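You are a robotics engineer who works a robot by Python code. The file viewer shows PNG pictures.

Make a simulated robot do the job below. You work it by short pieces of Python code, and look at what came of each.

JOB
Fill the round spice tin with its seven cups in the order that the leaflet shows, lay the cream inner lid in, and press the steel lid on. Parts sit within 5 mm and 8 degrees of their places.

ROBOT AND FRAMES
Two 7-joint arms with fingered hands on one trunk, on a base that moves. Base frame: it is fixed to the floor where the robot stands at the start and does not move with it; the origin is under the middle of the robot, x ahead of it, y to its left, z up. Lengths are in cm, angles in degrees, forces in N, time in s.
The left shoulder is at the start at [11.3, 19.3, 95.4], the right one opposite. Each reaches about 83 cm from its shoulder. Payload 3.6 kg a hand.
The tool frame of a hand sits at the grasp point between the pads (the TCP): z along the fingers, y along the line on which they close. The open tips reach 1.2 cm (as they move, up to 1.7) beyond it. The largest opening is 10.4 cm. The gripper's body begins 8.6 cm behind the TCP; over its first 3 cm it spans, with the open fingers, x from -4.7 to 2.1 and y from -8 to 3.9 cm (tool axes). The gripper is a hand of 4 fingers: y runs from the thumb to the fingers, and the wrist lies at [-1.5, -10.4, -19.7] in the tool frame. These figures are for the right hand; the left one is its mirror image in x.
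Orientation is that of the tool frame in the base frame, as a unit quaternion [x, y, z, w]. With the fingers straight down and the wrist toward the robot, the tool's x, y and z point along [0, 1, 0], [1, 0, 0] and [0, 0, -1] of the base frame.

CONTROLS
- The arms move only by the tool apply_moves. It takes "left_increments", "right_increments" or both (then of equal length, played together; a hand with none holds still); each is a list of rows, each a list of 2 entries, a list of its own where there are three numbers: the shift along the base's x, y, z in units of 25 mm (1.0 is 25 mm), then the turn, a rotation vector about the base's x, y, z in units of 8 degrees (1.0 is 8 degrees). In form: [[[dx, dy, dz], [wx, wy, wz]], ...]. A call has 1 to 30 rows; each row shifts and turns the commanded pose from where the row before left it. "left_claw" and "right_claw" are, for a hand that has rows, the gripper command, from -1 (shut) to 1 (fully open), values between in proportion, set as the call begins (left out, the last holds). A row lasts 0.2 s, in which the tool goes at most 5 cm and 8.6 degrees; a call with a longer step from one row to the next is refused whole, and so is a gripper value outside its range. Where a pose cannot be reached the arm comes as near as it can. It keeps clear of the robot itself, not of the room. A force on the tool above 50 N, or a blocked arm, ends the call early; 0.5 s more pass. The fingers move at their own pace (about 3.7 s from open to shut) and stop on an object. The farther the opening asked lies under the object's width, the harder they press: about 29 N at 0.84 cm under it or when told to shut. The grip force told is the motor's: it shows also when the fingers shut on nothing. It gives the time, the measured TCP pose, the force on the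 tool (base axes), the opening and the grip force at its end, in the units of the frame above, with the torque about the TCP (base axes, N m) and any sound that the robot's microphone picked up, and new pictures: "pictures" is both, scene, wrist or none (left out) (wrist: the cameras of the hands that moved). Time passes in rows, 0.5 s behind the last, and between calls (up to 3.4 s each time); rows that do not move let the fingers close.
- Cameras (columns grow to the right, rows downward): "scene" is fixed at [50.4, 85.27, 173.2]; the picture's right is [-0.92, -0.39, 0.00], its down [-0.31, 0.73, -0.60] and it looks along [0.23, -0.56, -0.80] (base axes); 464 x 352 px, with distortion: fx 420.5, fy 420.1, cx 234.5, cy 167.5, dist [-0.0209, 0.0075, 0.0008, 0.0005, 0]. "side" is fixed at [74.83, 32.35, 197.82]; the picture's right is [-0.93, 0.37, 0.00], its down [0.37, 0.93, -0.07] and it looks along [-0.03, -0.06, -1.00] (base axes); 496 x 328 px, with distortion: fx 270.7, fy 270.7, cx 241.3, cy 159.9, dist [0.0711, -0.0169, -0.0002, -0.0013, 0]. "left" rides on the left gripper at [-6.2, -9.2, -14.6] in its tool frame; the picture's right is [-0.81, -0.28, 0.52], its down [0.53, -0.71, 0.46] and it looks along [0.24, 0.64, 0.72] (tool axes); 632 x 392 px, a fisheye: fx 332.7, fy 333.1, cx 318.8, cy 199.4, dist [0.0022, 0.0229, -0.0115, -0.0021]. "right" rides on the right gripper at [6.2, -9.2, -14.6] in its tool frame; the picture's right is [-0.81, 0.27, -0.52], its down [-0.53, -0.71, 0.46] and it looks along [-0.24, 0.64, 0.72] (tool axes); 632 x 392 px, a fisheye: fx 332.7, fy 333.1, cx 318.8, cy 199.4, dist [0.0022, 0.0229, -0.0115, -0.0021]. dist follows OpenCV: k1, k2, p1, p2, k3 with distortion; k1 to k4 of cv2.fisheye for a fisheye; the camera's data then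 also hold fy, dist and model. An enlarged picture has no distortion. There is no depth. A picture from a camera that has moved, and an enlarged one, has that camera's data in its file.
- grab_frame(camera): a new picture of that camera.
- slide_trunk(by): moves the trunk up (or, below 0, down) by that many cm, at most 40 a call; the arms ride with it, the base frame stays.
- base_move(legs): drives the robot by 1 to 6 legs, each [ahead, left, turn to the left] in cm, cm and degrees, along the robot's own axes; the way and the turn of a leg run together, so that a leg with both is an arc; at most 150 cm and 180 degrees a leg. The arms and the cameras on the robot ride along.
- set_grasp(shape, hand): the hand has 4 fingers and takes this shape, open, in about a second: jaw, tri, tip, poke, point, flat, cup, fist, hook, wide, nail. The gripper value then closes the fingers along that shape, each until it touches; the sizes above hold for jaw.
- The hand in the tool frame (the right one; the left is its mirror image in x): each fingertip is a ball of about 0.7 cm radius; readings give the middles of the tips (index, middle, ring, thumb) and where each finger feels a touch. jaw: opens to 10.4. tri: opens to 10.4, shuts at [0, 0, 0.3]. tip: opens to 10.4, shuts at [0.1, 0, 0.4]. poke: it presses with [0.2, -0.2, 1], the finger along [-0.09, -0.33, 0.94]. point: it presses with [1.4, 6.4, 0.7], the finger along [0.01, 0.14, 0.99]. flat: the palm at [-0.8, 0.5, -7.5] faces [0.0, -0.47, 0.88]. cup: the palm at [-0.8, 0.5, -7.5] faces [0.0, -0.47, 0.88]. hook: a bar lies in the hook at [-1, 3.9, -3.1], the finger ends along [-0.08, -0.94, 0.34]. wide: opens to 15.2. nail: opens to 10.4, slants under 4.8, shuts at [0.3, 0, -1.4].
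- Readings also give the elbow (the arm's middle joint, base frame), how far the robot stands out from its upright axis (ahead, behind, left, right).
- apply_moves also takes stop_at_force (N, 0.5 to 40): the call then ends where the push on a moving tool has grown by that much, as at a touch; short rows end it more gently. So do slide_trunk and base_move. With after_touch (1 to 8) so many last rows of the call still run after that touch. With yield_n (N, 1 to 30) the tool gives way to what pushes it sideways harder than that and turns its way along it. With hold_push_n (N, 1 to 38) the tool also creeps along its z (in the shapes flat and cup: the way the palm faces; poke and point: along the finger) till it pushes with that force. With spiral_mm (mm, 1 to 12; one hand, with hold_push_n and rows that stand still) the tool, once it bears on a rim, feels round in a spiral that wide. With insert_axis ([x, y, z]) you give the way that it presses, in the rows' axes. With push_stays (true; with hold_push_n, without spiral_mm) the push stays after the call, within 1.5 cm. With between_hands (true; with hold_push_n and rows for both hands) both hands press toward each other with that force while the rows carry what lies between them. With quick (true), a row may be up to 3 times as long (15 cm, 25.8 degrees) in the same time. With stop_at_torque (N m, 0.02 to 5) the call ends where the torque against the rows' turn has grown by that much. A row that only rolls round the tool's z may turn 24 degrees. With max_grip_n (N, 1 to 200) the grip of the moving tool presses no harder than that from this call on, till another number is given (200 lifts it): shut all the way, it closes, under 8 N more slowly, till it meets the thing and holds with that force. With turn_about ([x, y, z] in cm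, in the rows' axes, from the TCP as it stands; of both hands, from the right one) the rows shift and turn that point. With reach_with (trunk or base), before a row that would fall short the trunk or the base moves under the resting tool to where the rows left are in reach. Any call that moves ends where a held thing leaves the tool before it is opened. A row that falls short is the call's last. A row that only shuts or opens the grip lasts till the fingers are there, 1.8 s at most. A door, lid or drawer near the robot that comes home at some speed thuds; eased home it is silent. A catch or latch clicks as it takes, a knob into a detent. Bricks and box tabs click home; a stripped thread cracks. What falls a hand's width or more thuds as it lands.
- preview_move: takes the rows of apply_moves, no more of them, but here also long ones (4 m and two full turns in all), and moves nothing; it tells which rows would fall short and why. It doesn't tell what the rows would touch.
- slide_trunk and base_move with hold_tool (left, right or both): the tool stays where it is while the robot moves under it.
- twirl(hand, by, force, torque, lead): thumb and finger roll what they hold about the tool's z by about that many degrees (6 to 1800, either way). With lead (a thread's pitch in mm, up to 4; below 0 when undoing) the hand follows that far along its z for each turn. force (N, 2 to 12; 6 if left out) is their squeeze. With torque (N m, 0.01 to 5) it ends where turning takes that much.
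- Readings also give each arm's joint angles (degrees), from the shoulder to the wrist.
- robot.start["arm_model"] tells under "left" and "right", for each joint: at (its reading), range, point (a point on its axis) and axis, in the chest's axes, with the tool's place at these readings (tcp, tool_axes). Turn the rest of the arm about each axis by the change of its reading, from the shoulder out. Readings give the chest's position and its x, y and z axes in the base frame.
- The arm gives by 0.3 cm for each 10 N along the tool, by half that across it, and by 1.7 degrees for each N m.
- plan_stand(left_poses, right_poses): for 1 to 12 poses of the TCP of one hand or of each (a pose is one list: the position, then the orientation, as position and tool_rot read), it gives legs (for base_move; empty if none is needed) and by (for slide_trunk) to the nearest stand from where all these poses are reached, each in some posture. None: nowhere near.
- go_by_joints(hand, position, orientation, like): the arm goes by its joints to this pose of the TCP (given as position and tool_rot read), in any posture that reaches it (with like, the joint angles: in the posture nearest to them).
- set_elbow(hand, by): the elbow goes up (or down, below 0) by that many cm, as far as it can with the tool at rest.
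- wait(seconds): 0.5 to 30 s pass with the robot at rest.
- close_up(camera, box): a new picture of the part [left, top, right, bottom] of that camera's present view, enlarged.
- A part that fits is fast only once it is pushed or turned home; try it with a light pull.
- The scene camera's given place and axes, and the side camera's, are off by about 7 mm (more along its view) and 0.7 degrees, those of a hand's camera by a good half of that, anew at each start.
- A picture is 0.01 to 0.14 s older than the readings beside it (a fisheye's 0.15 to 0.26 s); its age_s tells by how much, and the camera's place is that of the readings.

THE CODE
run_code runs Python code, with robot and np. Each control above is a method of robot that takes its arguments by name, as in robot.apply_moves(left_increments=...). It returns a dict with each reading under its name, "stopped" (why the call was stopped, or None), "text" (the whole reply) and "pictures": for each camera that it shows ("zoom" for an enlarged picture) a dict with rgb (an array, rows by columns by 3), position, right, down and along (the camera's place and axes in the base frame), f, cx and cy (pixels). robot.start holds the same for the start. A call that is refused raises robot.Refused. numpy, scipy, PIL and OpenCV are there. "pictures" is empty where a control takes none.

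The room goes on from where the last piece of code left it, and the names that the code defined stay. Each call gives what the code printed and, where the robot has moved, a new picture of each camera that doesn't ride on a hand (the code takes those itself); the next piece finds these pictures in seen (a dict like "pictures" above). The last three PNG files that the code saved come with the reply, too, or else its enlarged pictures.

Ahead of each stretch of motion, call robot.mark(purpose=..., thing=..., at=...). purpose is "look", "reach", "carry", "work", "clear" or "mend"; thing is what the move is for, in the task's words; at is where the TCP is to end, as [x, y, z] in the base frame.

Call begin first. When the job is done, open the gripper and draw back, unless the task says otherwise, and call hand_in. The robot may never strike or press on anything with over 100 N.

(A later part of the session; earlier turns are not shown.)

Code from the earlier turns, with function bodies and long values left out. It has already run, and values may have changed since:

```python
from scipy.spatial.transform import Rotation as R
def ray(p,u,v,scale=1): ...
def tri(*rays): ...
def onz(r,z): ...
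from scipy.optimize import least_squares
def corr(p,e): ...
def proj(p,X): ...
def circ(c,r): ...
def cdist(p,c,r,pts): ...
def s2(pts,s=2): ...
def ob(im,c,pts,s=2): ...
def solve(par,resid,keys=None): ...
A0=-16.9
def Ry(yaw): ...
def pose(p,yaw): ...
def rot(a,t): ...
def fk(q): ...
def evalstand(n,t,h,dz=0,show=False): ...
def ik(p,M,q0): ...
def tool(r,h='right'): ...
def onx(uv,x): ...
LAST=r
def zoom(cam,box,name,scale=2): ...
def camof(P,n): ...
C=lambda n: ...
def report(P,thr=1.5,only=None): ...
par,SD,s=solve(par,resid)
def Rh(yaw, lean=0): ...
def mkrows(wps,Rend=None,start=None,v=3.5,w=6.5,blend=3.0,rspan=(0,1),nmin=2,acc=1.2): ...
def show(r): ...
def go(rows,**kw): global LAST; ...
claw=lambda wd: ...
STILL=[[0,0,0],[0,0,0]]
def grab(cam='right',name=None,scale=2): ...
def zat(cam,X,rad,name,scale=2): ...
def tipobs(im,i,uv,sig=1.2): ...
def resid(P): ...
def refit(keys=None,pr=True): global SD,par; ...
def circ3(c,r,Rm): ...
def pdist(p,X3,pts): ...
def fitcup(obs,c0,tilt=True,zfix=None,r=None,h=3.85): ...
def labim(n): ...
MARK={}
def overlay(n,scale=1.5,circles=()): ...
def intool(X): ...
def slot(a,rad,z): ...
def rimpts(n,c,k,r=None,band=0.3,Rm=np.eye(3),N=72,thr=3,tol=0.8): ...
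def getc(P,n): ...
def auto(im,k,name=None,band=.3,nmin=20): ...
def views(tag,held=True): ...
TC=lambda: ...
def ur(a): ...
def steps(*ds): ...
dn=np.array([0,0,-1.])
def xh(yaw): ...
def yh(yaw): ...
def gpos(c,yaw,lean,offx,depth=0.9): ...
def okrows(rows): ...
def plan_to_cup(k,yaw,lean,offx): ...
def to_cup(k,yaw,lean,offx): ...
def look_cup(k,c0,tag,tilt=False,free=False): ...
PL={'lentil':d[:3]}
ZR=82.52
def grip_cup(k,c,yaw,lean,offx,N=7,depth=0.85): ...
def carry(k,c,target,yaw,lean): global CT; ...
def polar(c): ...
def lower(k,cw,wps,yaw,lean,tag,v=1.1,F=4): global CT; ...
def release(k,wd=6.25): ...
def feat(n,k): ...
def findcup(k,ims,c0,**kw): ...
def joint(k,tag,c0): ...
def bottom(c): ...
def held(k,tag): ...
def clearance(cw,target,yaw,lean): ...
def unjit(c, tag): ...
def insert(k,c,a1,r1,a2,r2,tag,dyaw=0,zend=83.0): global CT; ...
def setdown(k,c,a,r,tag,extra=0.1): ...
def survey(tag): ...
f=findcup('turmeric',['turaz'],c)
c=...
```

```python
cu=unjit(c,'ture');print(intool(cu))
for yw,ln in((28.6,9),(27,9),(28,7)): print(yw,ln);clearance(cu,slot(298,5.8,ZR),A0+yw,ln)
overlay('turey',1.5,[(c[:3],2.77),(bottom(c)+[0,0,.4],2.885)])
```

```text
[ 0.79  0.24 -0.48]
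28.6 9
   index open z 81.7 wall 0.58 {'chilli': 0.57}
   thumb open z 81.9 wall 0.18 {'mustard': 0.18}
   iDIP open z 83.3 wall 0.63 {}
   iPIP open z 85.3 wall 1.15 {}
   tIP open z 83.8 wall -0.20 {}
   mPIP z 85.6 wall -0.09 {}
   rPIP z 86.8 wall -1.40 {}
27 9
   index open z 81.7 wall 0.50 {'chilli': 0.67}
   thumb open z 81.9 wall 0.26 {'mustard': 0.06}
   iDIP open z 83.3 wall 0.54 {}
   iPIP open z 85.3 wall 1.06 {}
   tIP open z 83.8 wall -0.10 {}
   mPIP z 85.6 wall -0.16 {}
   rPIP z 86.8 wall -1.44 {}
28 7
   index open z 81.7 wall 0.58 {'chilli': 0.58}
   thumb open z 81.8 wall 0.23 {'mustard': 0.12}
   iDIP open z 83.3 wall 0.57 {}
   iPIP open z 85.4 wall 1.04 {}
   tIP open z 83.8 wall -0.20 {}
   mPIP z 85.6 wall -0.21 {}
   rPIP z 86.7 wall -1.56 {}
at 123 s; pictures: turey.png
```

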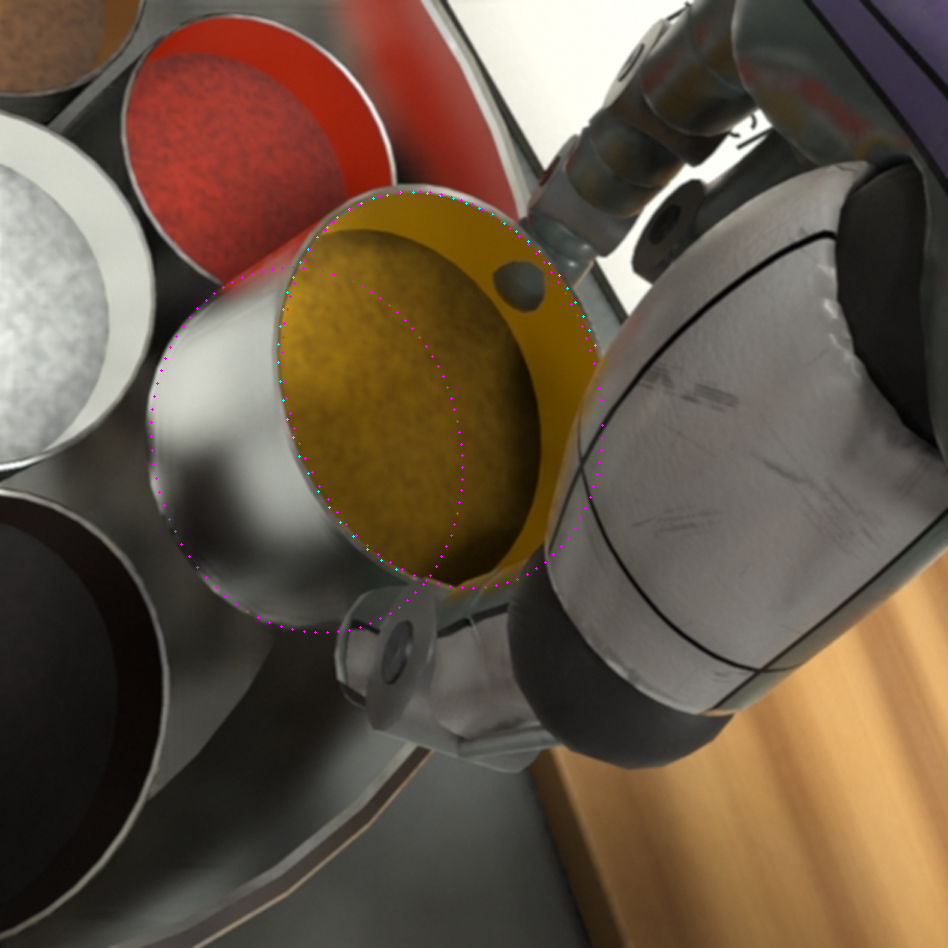

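```python
c=insert('turmeric',c,297.7,5.72,297.9,5.76,'turf',dyaw=-0.8,zend=82.9)
```

```text
t 125.8 stop None p [75.56 36.72 82.6 ] yaw 11.0 zaxis [0.024, -0.149, -0.989] F [-0.8, -0.1, -0.7] w 4.79 gf 6.3
  q [105.6, 36.1, -110.4, 131.0, -152.5, 88.3, -84.5] elbow [69.17, 8.97, 110.46] tips [[-0.05, 3.2, 0.44], [-0.84, -0.35, -5.89], [-2.49, -0.57, -6.55], [-0.05, -3.17, 0.33]]
  >> right_touch: [[0.06, 2.84, 0.38], -, -, [-0.02, -2.62, 0.29]]
  >> right joints allow a turn about the tool's z of: [290.0, -70.0]
turmeric ['turfy', 'turfs'] [75.47 37.49 83.12 -2.1  -0.99] n [48, 43] rms 0.96
joint [75.5  37.59 82.91 -2.76 -1.57] rad 5.83 ang 298.0 jit [-0.2  -0.02 -0.01  0.01  0.09 -0.11] [('z', 'len', 69), ('l', 'len', 46), ('z', 'fen', 63), ('l', 'fen', 31), ('z', 'sal', 57), ('l', 'sal', 51), ('z', 'mus', 67), ('z', 'cor', 72), ('l', 'cor', 60), ('z', 'chi', 67), ('l', 'chi', 72), ('y', 'tur', 47), ('s', 'tur', 46), ('l', 'tur', 29)] rms 0.26
bottom [75.61 37.39 78.72] rad 6.05 ang 298.7
  dist to salt top 6.01 bottom 6.23
  dist to mustard top 5.91 bottom 6.08
  dist to chilli top 5.95 bottom 6.01
at 126 s; pictures: scene, side, turfz.png, turfs.png, turfl.png
```

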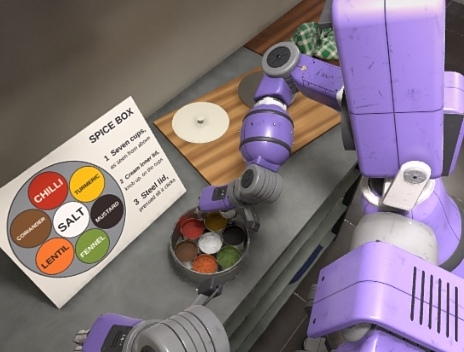

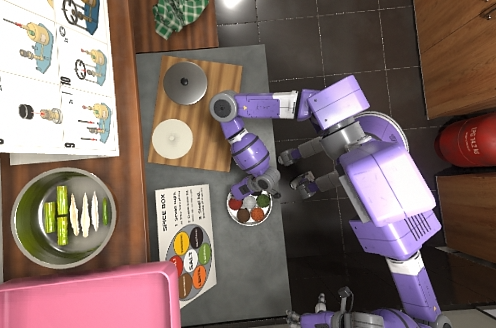

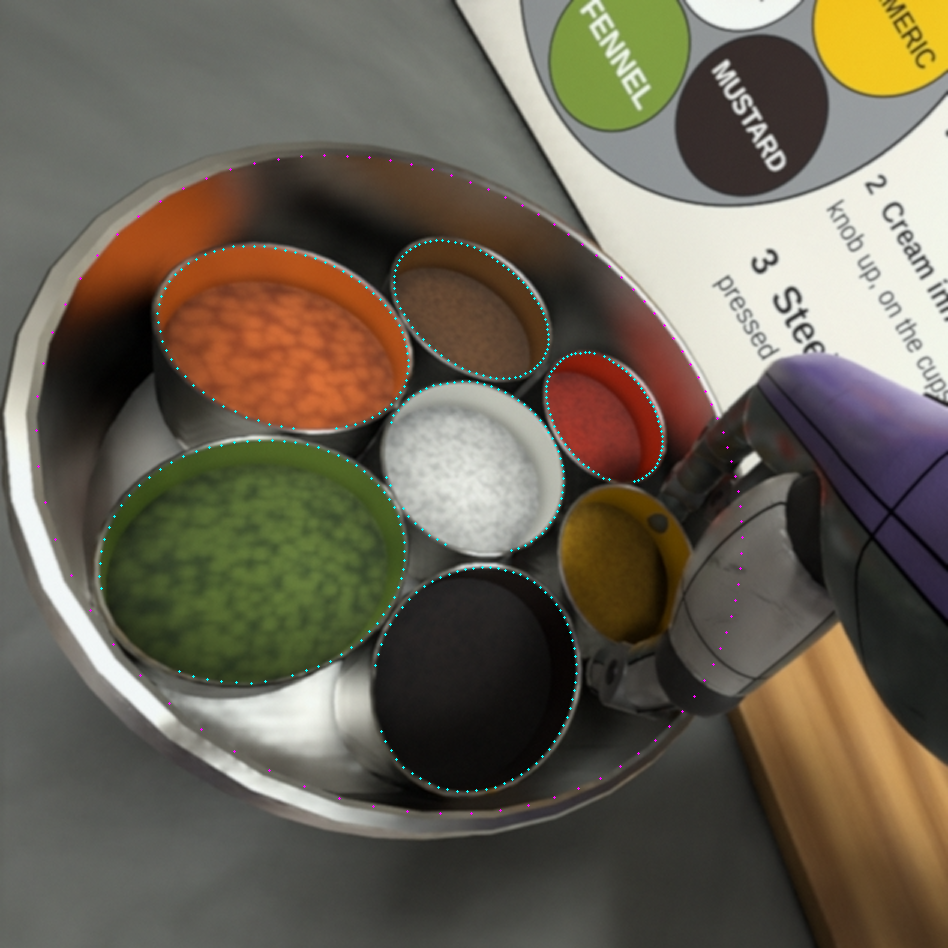

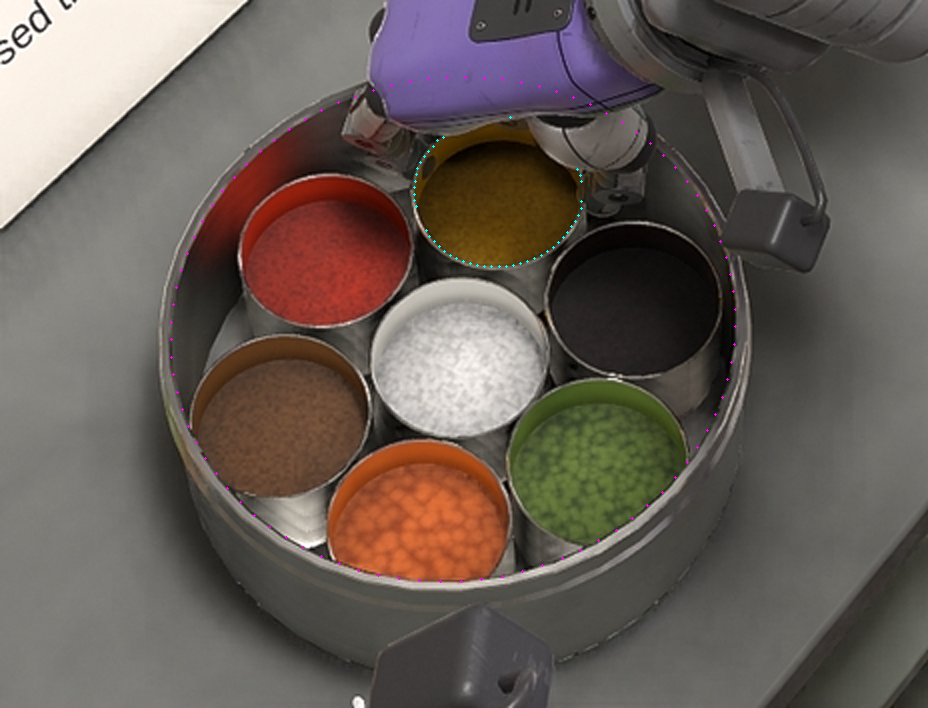

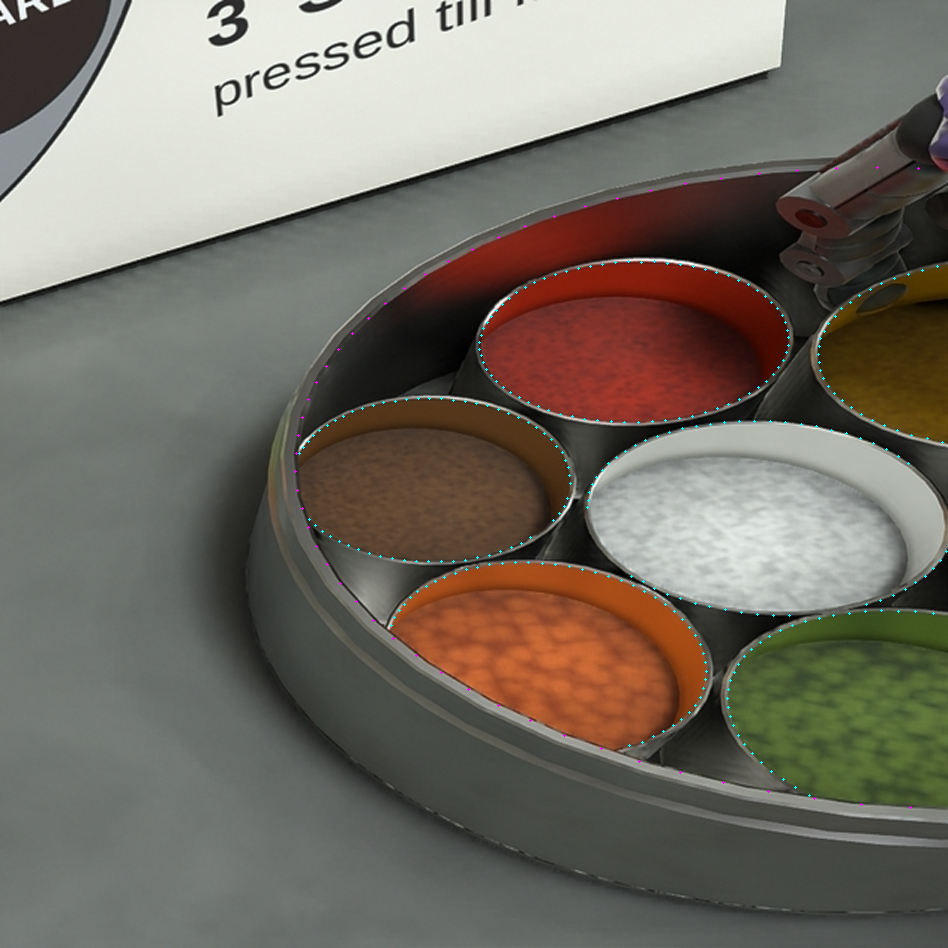

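```python
c=setdown('turmeric',c,298.6,5.9,'turg',extra=0.0)
if c[2]<82.75:
    release('turmeric',5.8);PL['turmeric']=np.array([c[0],c[1],ZR]);views('turh')
```

```text
[0.02 0.04 0.  ] 0.3947715021757432
t 127.2 stop None p [75.68 36.72 82.24] yaw 11.0 zaxis [0.024, -0.149, -0.989] F [0.1, 0.0, -0.3] w 4.79 gf 7.7
  q [105.2, 36.0, -110.7, 130.6, -153.1, 87.9, -84.4] elbow [69.59, 8.8, 110.02] tips [[-0.05, 3.2, 0.44], [-0.84, -0.35, -5.89], [-2.49, -0.57, -6.55], [-0.05, -3.17, 0.33]]
  >> left_mean force: [-0.3, 0.26, -0.36]
  >> right_mean force: [-0.22, 0.04, -0.47]
  >> right_touch: [[0.02, 2.75, 0.43], -, -, [0.05, -2.62, 0.32]]
  >> right joints allow a turn about the tool's z of: [290.0, -70.0]
turmeric ['turgy', 'turgs'] [75.5  37.5  82.65 -1.64 -1.05] n [48, 52] rms 0.80
joint [75.53 37.55 82.56 -1.83 -1.5 ] rad 5.87 ang 298.3 jit [-0.09 -0.02 -0.03  0.05  0.08  0.05] [('z', 'len', 72), ('l', 'len', 46), ('z', 'fen', 63), ('l', 'fen', 31), ('z', 'sal', 55), ('l', 'sal', 54), ('z', 'mus', 65), ('z', 'cor', 72), ('l', 'cor', 60), ('z', 'chi', 67), ('l', 'chi', 72), ('y', 'tur', 48), ('s', 'tur', 46), ('l', 'tur', 27)] rms 0.26
bottom [75.64 37.41 78.36] rad 6.03 ang 299.1
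  dist to salt top 6.06 bottom 6.21
  dist to mustard top 5.96 bottom 6.10
  dist to chilli top 5.95 bottom 5.96
t 128.5 stop None p [75.68 36.72 82.24] yaw 11.0 zaxis [0.024, -0.149, -0.989] F [0.0, 0.2, 0.9] w 5.8 gf 0.1
  q [105.2, 36.1, -110.7, 130.6, -153.1, 87.9, -84.4] elbow [69.59, 8.8, 110.02] tips [[-0.03, 3.67, 0.44], [-0.89, -0.53, -4.99], [-2.45, -0.57, -5.86], [-0.04, -3.75, 0.32]]
  >> left_mean force: [0.17, -0.11, -0.15]
  >> right_mean force: [0.0, -0.51, -0.23]
  >> right joints allow a turn about the tool's z of: [290.0, -70.0]
at 129 s; pictures: scene, side, turhs.png, turhl.png, turhd.png
```

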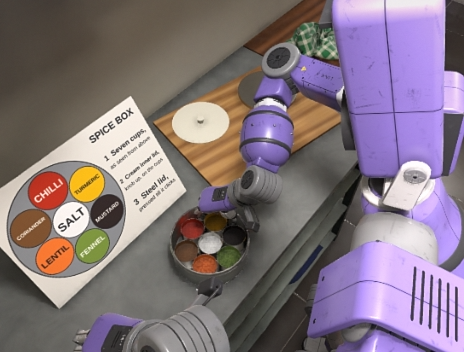

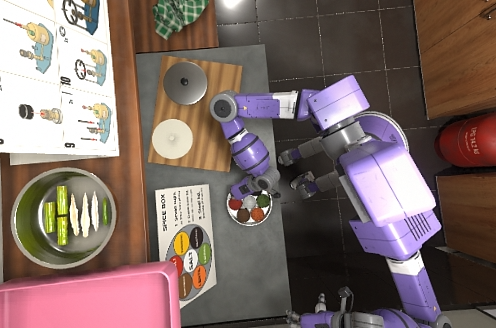

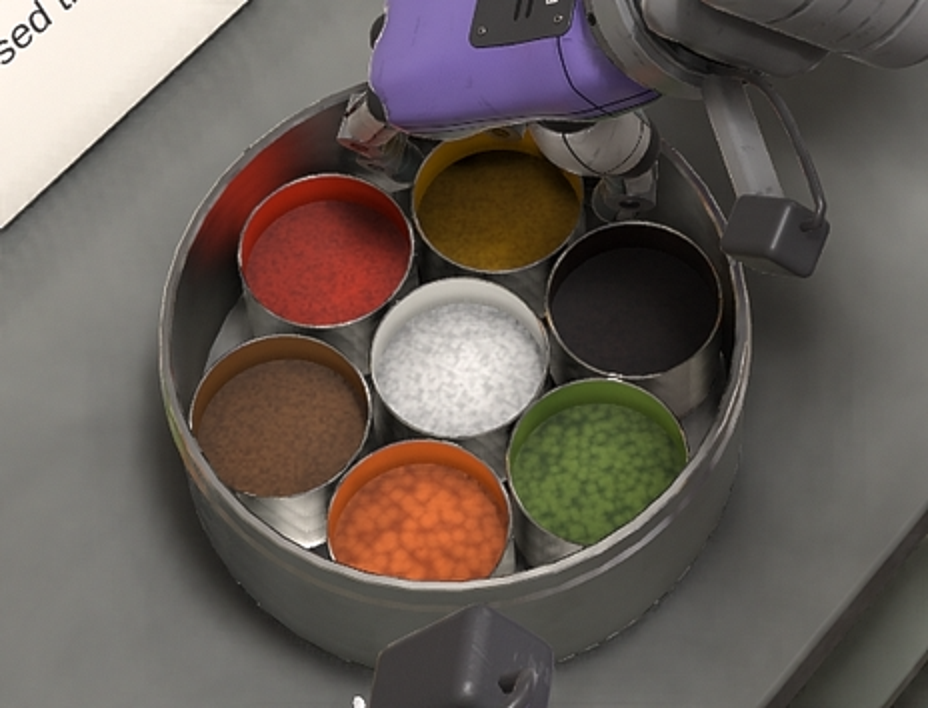

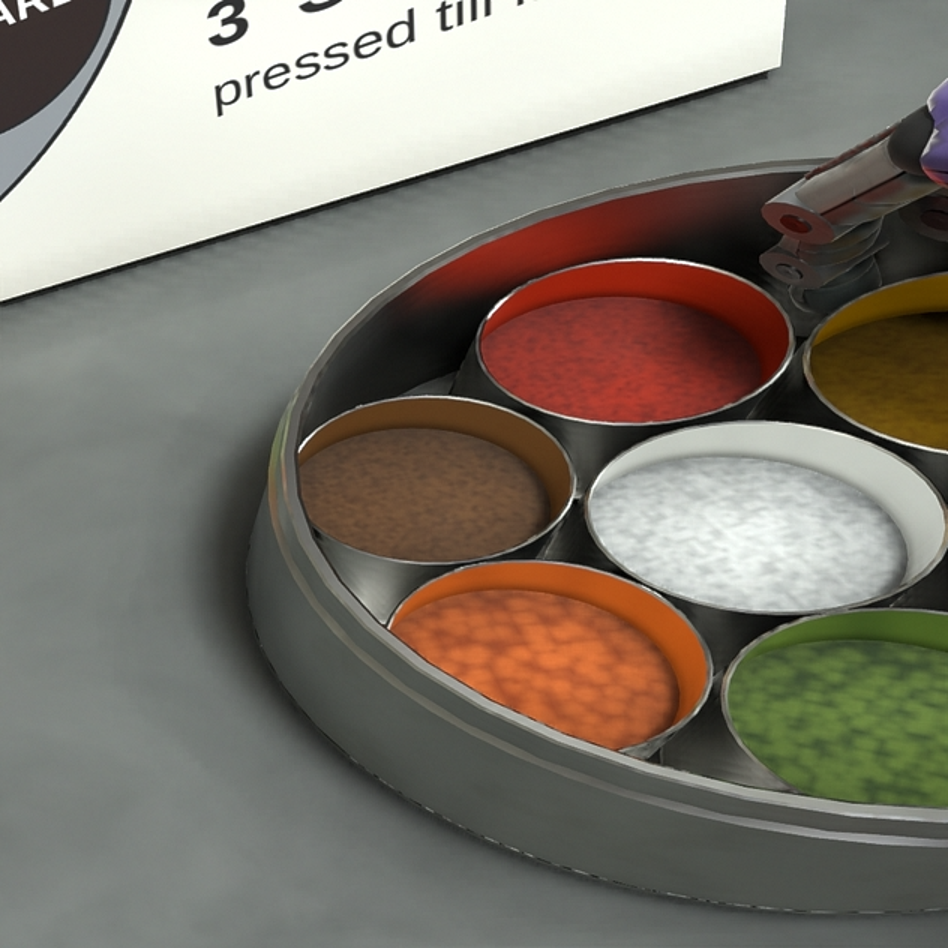

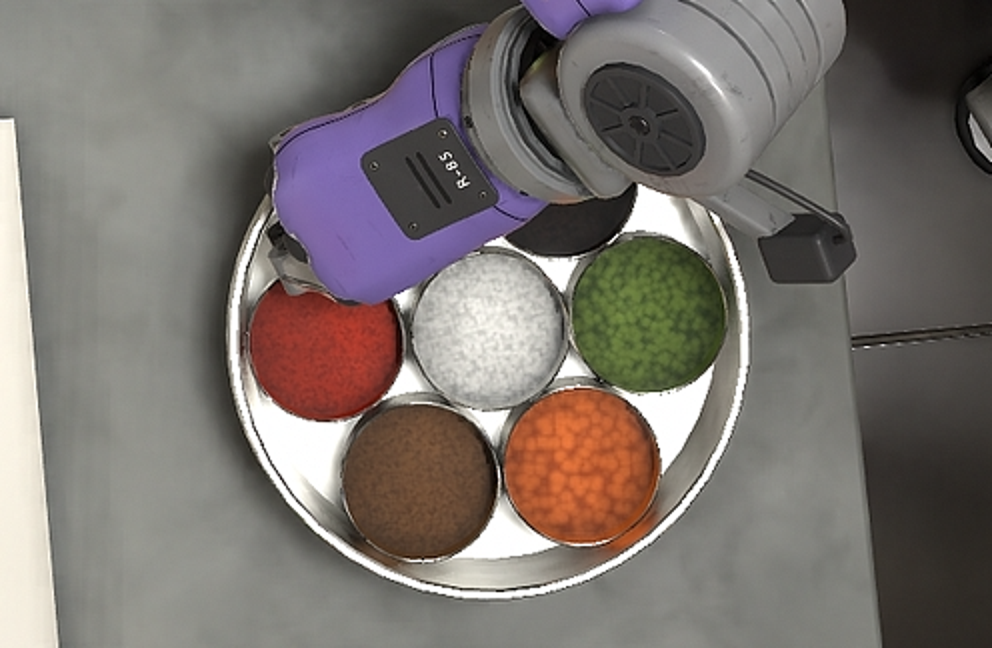

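```python
p,Rt=tool(LAST);hv=np.array([*par['cream'],83.6])
rows=mkrows([[p[0],p[1],88.8],[hv[0]-1,hv[1]+2,87],hv],Rh(5,0),blend=[2.3,3],v=4,acc=.9,rspan=(.16,.92))
if okrows(rows):
    robot.mark(purpose='reach',thing='cream inner lid',at=[*map(float,par['cream']),80.5]);go(rows)
    survey('t7')
    zat('right',[*par['cream'],79.3],12,'craz');zat('scene',[*par['cream'],80],11,'cras');zat('side',[*par['cream'],80],11,'crad')
    def fitdisc(k,ims,c0,r0,freer=False,zfix=None,tilt=False,band=.4,**kw):
        x=np.r_[c0[:3],0,0,r0]
        if len(c0)>=5 and tilt: x[3:5]=c0[3:5]
        for bd in(band,.15):
            Rm=R.from_rotvec(np.radians([x[3],x[4],0])).as_matrix()
            O=[(im,rimpts(im,x,k,x[5],bd,Rm=Rm,N=120,**kw)) for im in ims];O=[o for o in O if len(o[1])>10];cams={im:C(im) for im in ims}
            def f(y):
                Rm=R.from_rotvec(np.radians([y[3],y[4],0])).as_matrix()
                return np.concatenate([pdist(cams[im],circ3(y[:3],y[5],Rm),p) for im,p in O]+[y[3:5]*(0.05 if tilt else 1000),[(y[5]-r0)*(0.01 if freer else 3000)]]+([[(y[2]-zfix)*3000]] if zfix is not None else []))
            s=least_squares(f,x,loss='soft_l1',f_scale=.6);x=s.x
        for im,p in O: MARK.setdefault(im,{})[k]=p
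        print(k,ims,x,[len(p) for _,p in O],'rms %.2f'%np.sqrt(np.mean(s.fun**2)));return x
    c0=[*par['cream'],79.25]
    a=fitdisc('cream',['cras','crad'],c0,8.78,freer=True);b=fitdisc('cream',['craz'],a,a[5],tilt=False)
    overlay('t7d',2,TC());overlay('craz',2,[([*b[:2],b[2]+1.55],1.06)]);overlay('cras',2,[([*a[:2],a[2]+1.55],1.06)])
```

```text
t 132.1 stop None p [95.1   5.28 83.58] yaw 4.9 zaxis [0.006, -0.005, -1.0] F [0.4, 0.1, -0.3] w 5.82 gf 0.1
  q [114.2, 67.2, -110.6, 83.5, -107.9, 31.2, -150.8] elbow [58.86, -3.62, 115.05] tips [[-0.03, 3.67, 0.44], [-0.94, -0.36, -4.76], [-2.44, -0.68, -5.61], [-0.04, -3.75, 0.32]]
  >> right joints allow a turn about the tool's z of: [130.0, 0.0]
lentil ['t7s', 't7d'] [73.03 49.15 82.5   0.   -0.  ] n [50, 69] rms 0.41
    rad 6.00 ang 119.8
fennel ['t7s', 't7d'] [68.71 45.08 82.53 -0.    0.  ] n [55, 70] rms 0.49
    rad 5.93 ang 179.5
salt ['t7s'] [74.25 43.44 82.52 -0.   -0.  ] n [65] rms 0.36
    rad 0.18 ang 148.8
mustard ['t7s'] [69.84 39.36 82.52 -0.   -0.  ] n [67] rms 0.23
    rad 6.01 ang 238.0
coriander ['t7s', 't7d'] [78.66 47.5  82.48 -0.   -0.  ] n [63, 63] rms 0.35
    rad 6.00 ang 61.3
chilli ['t7s', 't7d'] [79.94 41.55 82.47 -0.   -0.  ] n [72, 62] rms 0.35
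    rad 5.84 ang 359.4
turmeric ['t7s', 't7d'] [75.53 37.56 82.48 -0.   -0.  ] n [72, 69] rms 0.55
    rad 5.86 ang 298.3
{'len-fen': 5.93, 'len-sal': 5.84, 'len-cor': 5.87, 'fen-sal': 5.78, 'fen-mus': 5.84, 'sal-mus': 6.01, 'sal-cor': 5.99, 'sal-chi': 5.99, 'sal-tur': 6.02, 'mus-tur': 5.97, 'cor-chi': 6.08, 'chi-tur': 5.95}
cream ['cras', 'crad'] [95.06  5.31 79.31  0.    0.    8.81] [100, 74] rms 0.23
cream ['craz'] [95.14  5.19 79.24 -0.    0.    8.81] [97] rms 0.13
at 132 s; pictures: scene, side, t7d.png, craz.png, cras.png
```

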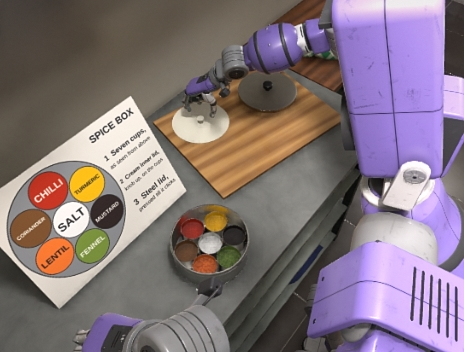

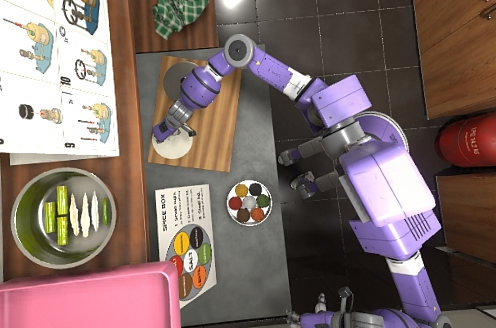

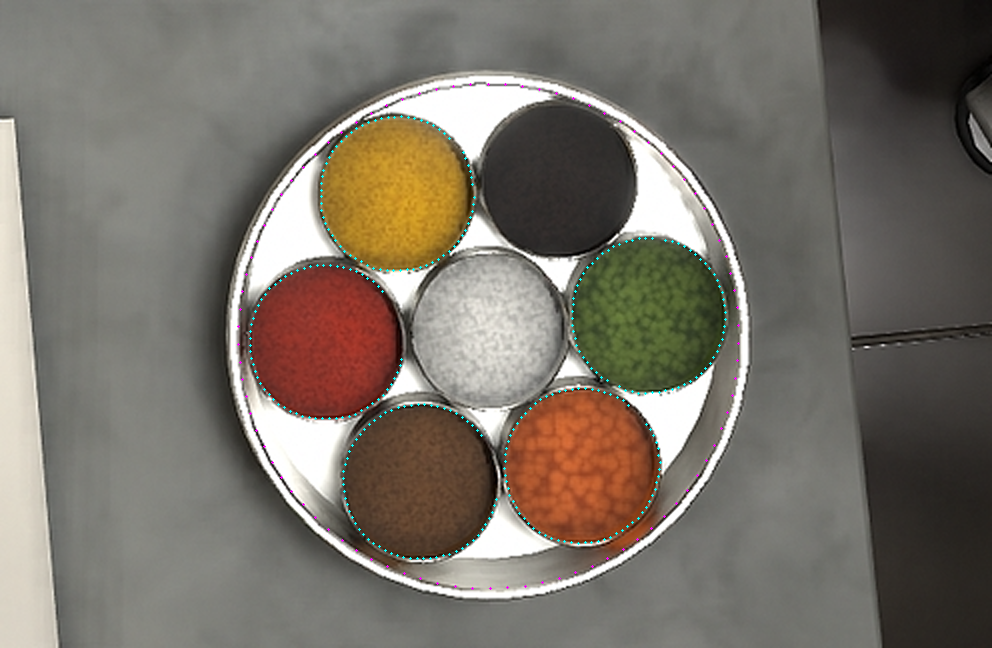

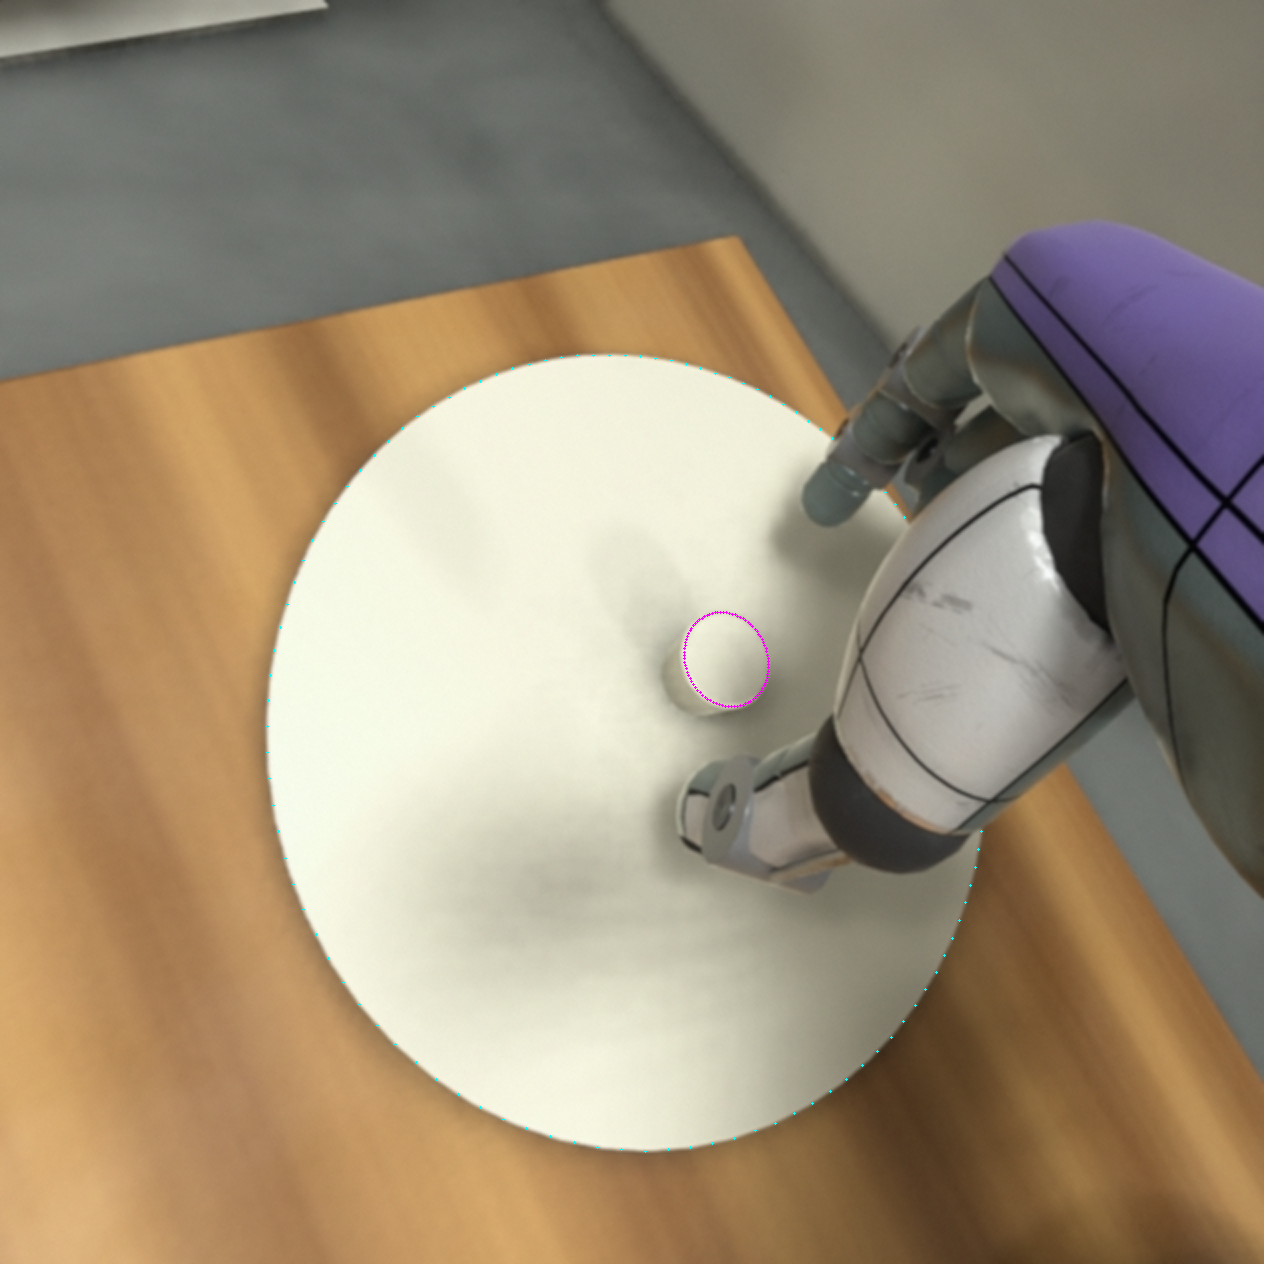

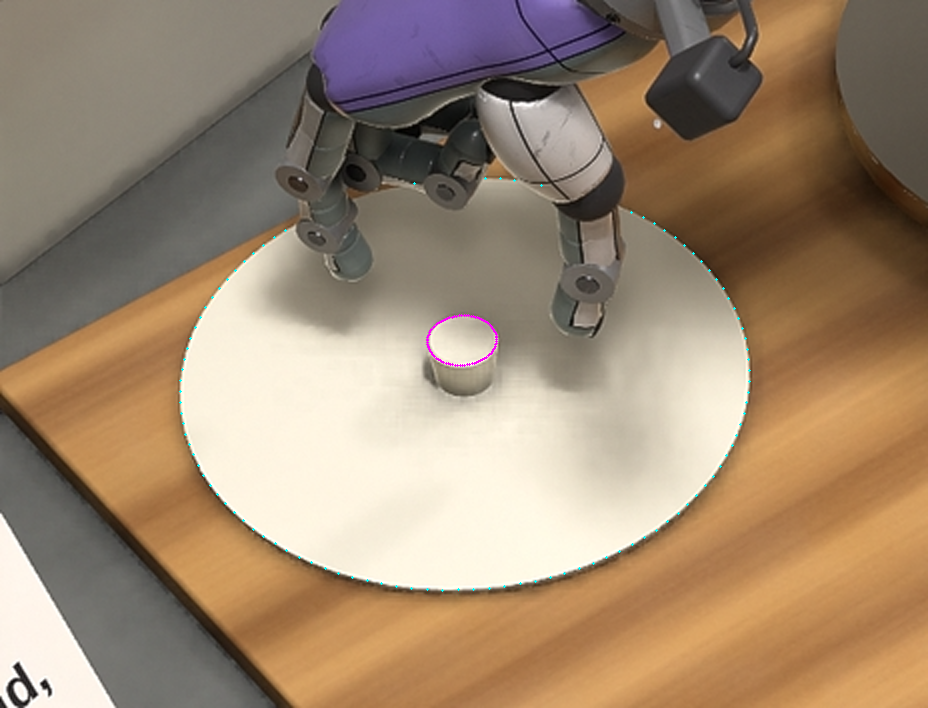

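```python
g=np.array([b[0],b[1],b[2]+1.23])+0.04*yh(5)
go(mkrows([g+[0,0,1.5],g],Rh(5,0),blend=.5,v=.9,acc=.4),right_claw=claw(3.3),stop_at_force=3)
def lookcream(tag,c0,tilt=False):
    zat('right',c0[:3],12,tag+'z',1);zat('scene',np.array(c0[:3])+[0,0,1],11,tag+'s',1)
    b=fitdisc('cream',[tag+'z'],c0,8.81,tilt=tilt);print('in tool',intool(b))
    overlay(tag+'z',1.5,[([*b[:2],b[2]+1.55],1.06)]);overlay(tag+'s',2);return b
b=lookcream('crb',b)
```

```text
t 134.4 stop stopped in row 6 (right hand): the force on the tool changed by as much as was asked; the commanded pose now lies on the row's line, as far along as the tool got p [95.22  5.29 80.8 ] yaw 4.9 zaxis [-0.0, 0.003, -1.0] F [0.0, 0.9, 0.0] w 3.26 gf 0.1
  q [110.2, 65.0, -110.8, 79.7, -107.3, 27.2, -151.1] elbow [59.76, -3.03, 114.1] tips [[0.01, 2.36, 0.39], [-0.79, -0.36, -4.88], [-2.44, -0.68, -5.61], [0.04, -2.39, 0.26]]
  >> right joints allow a turn about the tool's z of: [120.0, 0.0]
  >> stopped in row 6 (right hand): the force on the tool changed by as much as was asked; the commanded pose now lies on the row's line, as far along as the tool got
cream ['crbz'] [94.97  5.34 79.37  0.    0.    8.81] [96] rms 0.14
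in tool [ 0.07 -0.24  1.43]
at 134 s; pictures: scene, side, crbz.png, crbs.png
```

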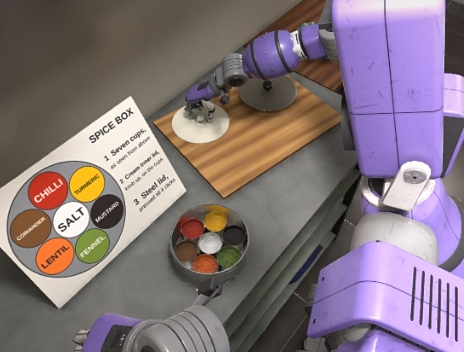

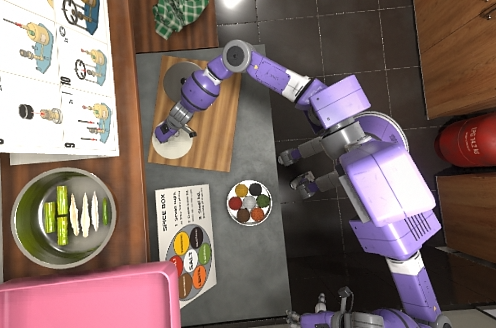

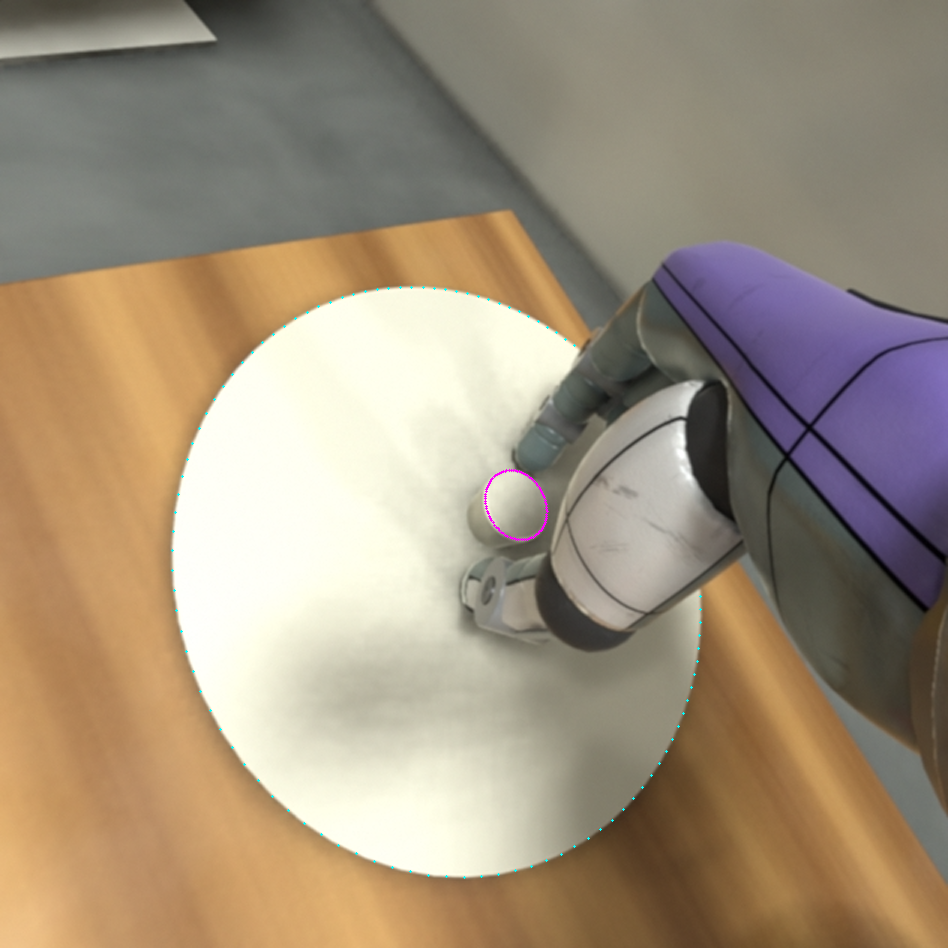

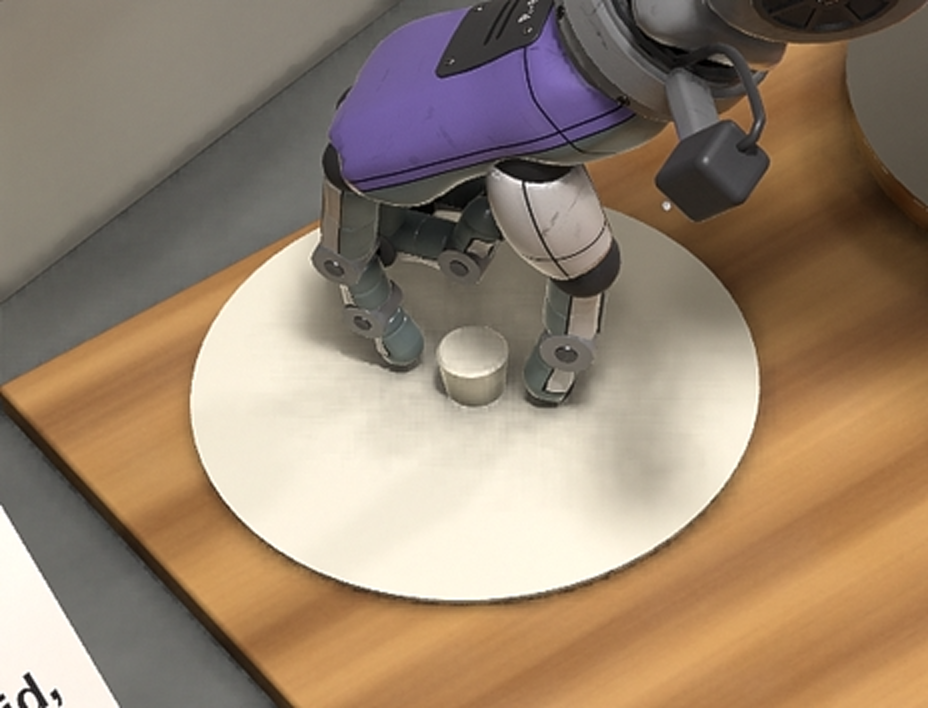

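```python
go([STILL],right_claw=-1,max_grip_n=6)
b=lookcream('crc',b,tilt=True)
```

```text
t 135.9 stop None p [95.2   5.29 80.8 ] yaw 4.9 zaxis [-0.0, 0.003, -1.0] F [1.2, -0.2, 1.1] w 1.43 gf 2.8
  q [110.2, 65.0, -110.8, 79.7, -107.4, 27.1, -151.0] elbow [59.76, -3.03, 114.1] tips [[0.0, 1.43, 0.4], [-0.92, -0.22, -5.05], [-2.46, -0.66, -6.02], [-0.01, -1.58, 0.29]]
  >> left_mean force: [-0.03, -0.03, 0.03]
  >> right_mean force: [-0.17, 0.09, 0.81]
  >> right_touch: [[0.2, 1.06, 0.5], -, -, [0.13, -1.06, 0.32]]
  >> right joints allow a turn about the tool's z of: [120.0, 0.0]
cream ['crcz'] [95.06  5.42 79.38  0.07  0.17  8.81] [98] rms 0.12
in tool [ 0.13 -0.13  1.42]
at 136 s; pictures: scene, side, crcz.png, crcs.png
```

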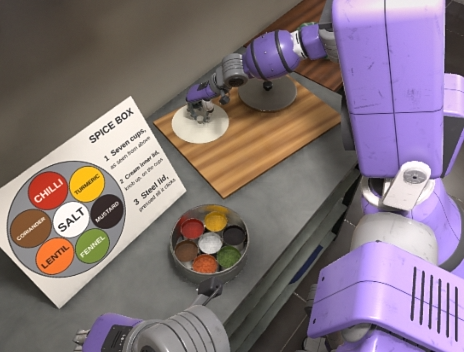

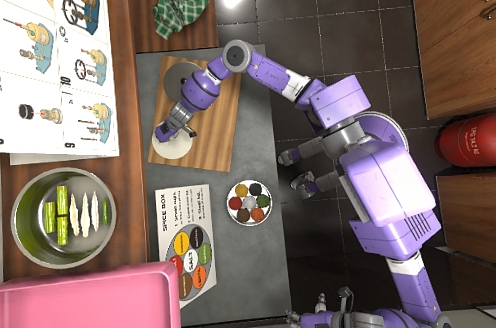

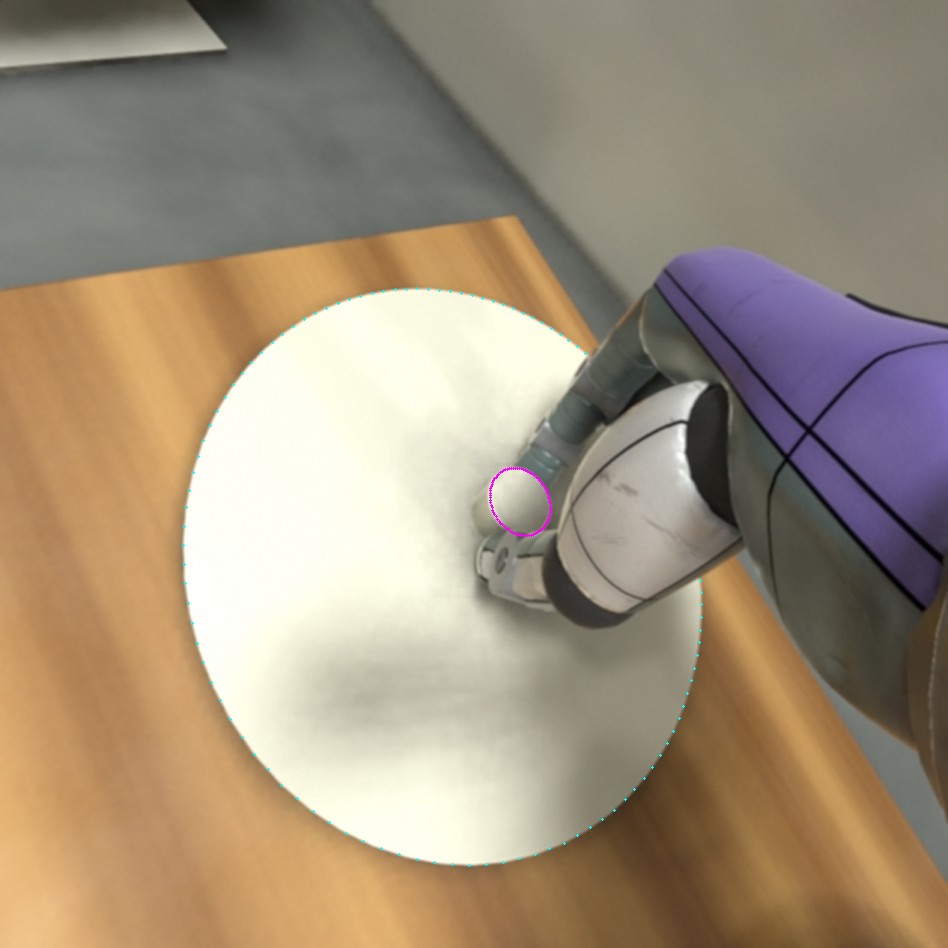

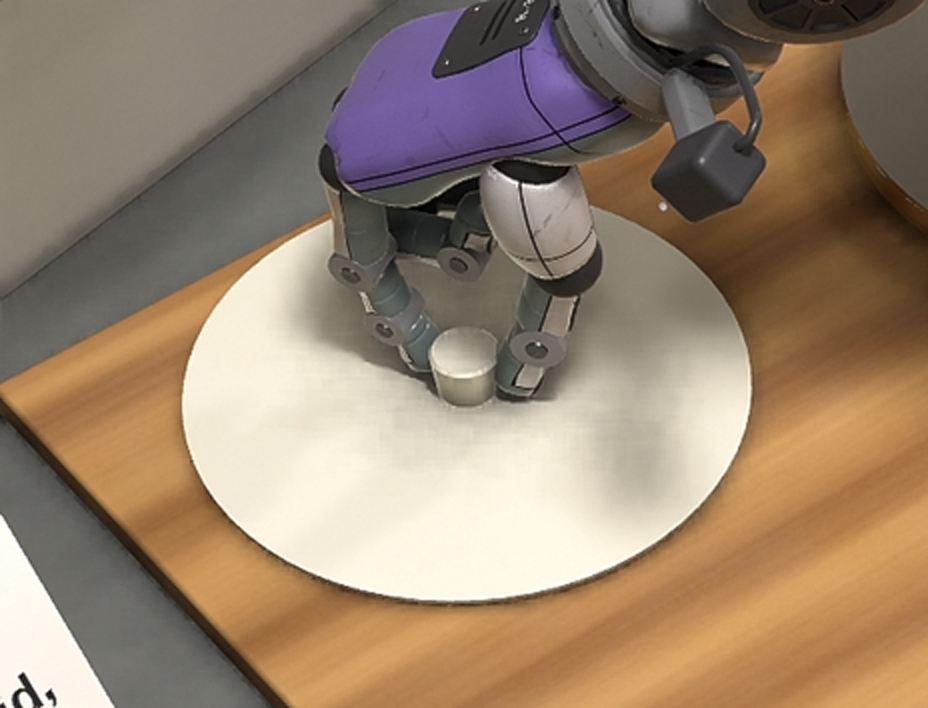

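```python
robot.mark(purpose='carry',thing='cream inner lid',at=[*map(float,par['tin']),84.2])
up=-dn
go([STILL]+steps(up*.3,up*.6,up*.6))
b=lookcream('crd',b[:3]+[0,0,1.5],tilt=True)
```

```text
t 137.2 stop None p [95.09  5.3  82.25] yaw 4.9 zaxis [0.0, 0.0, -1.0] F [0.6, 0.3, -1.0] w 1.43 gf 5.3
  q [111.9, 66.2, -110.1, 81.5, -107.1, 29.4, -151.5] elbow [59.34, -3.62, 114.7] tips [[0.1, 1.48, 0.29], [-0.92, -0.31, -5.34], [-2.5, -0.68, -6.15], [-0.01, -1.58, 0.29]]
  >> right_touch: [[0.25, 0.97, 0.41], -, -, [0.2, -1.07, 0.29]]
  >> right joints allow a turn about the tool's z of: [130.0, 0.0]
cream ['crdz'] [95.1   5.4  80.87 -1.03  0.01  8.81] [98] rms 0.11
in tool [0.1  0.02 1.38]
at 137 s; pictures: scene, side, crdz.png, crds.png
```

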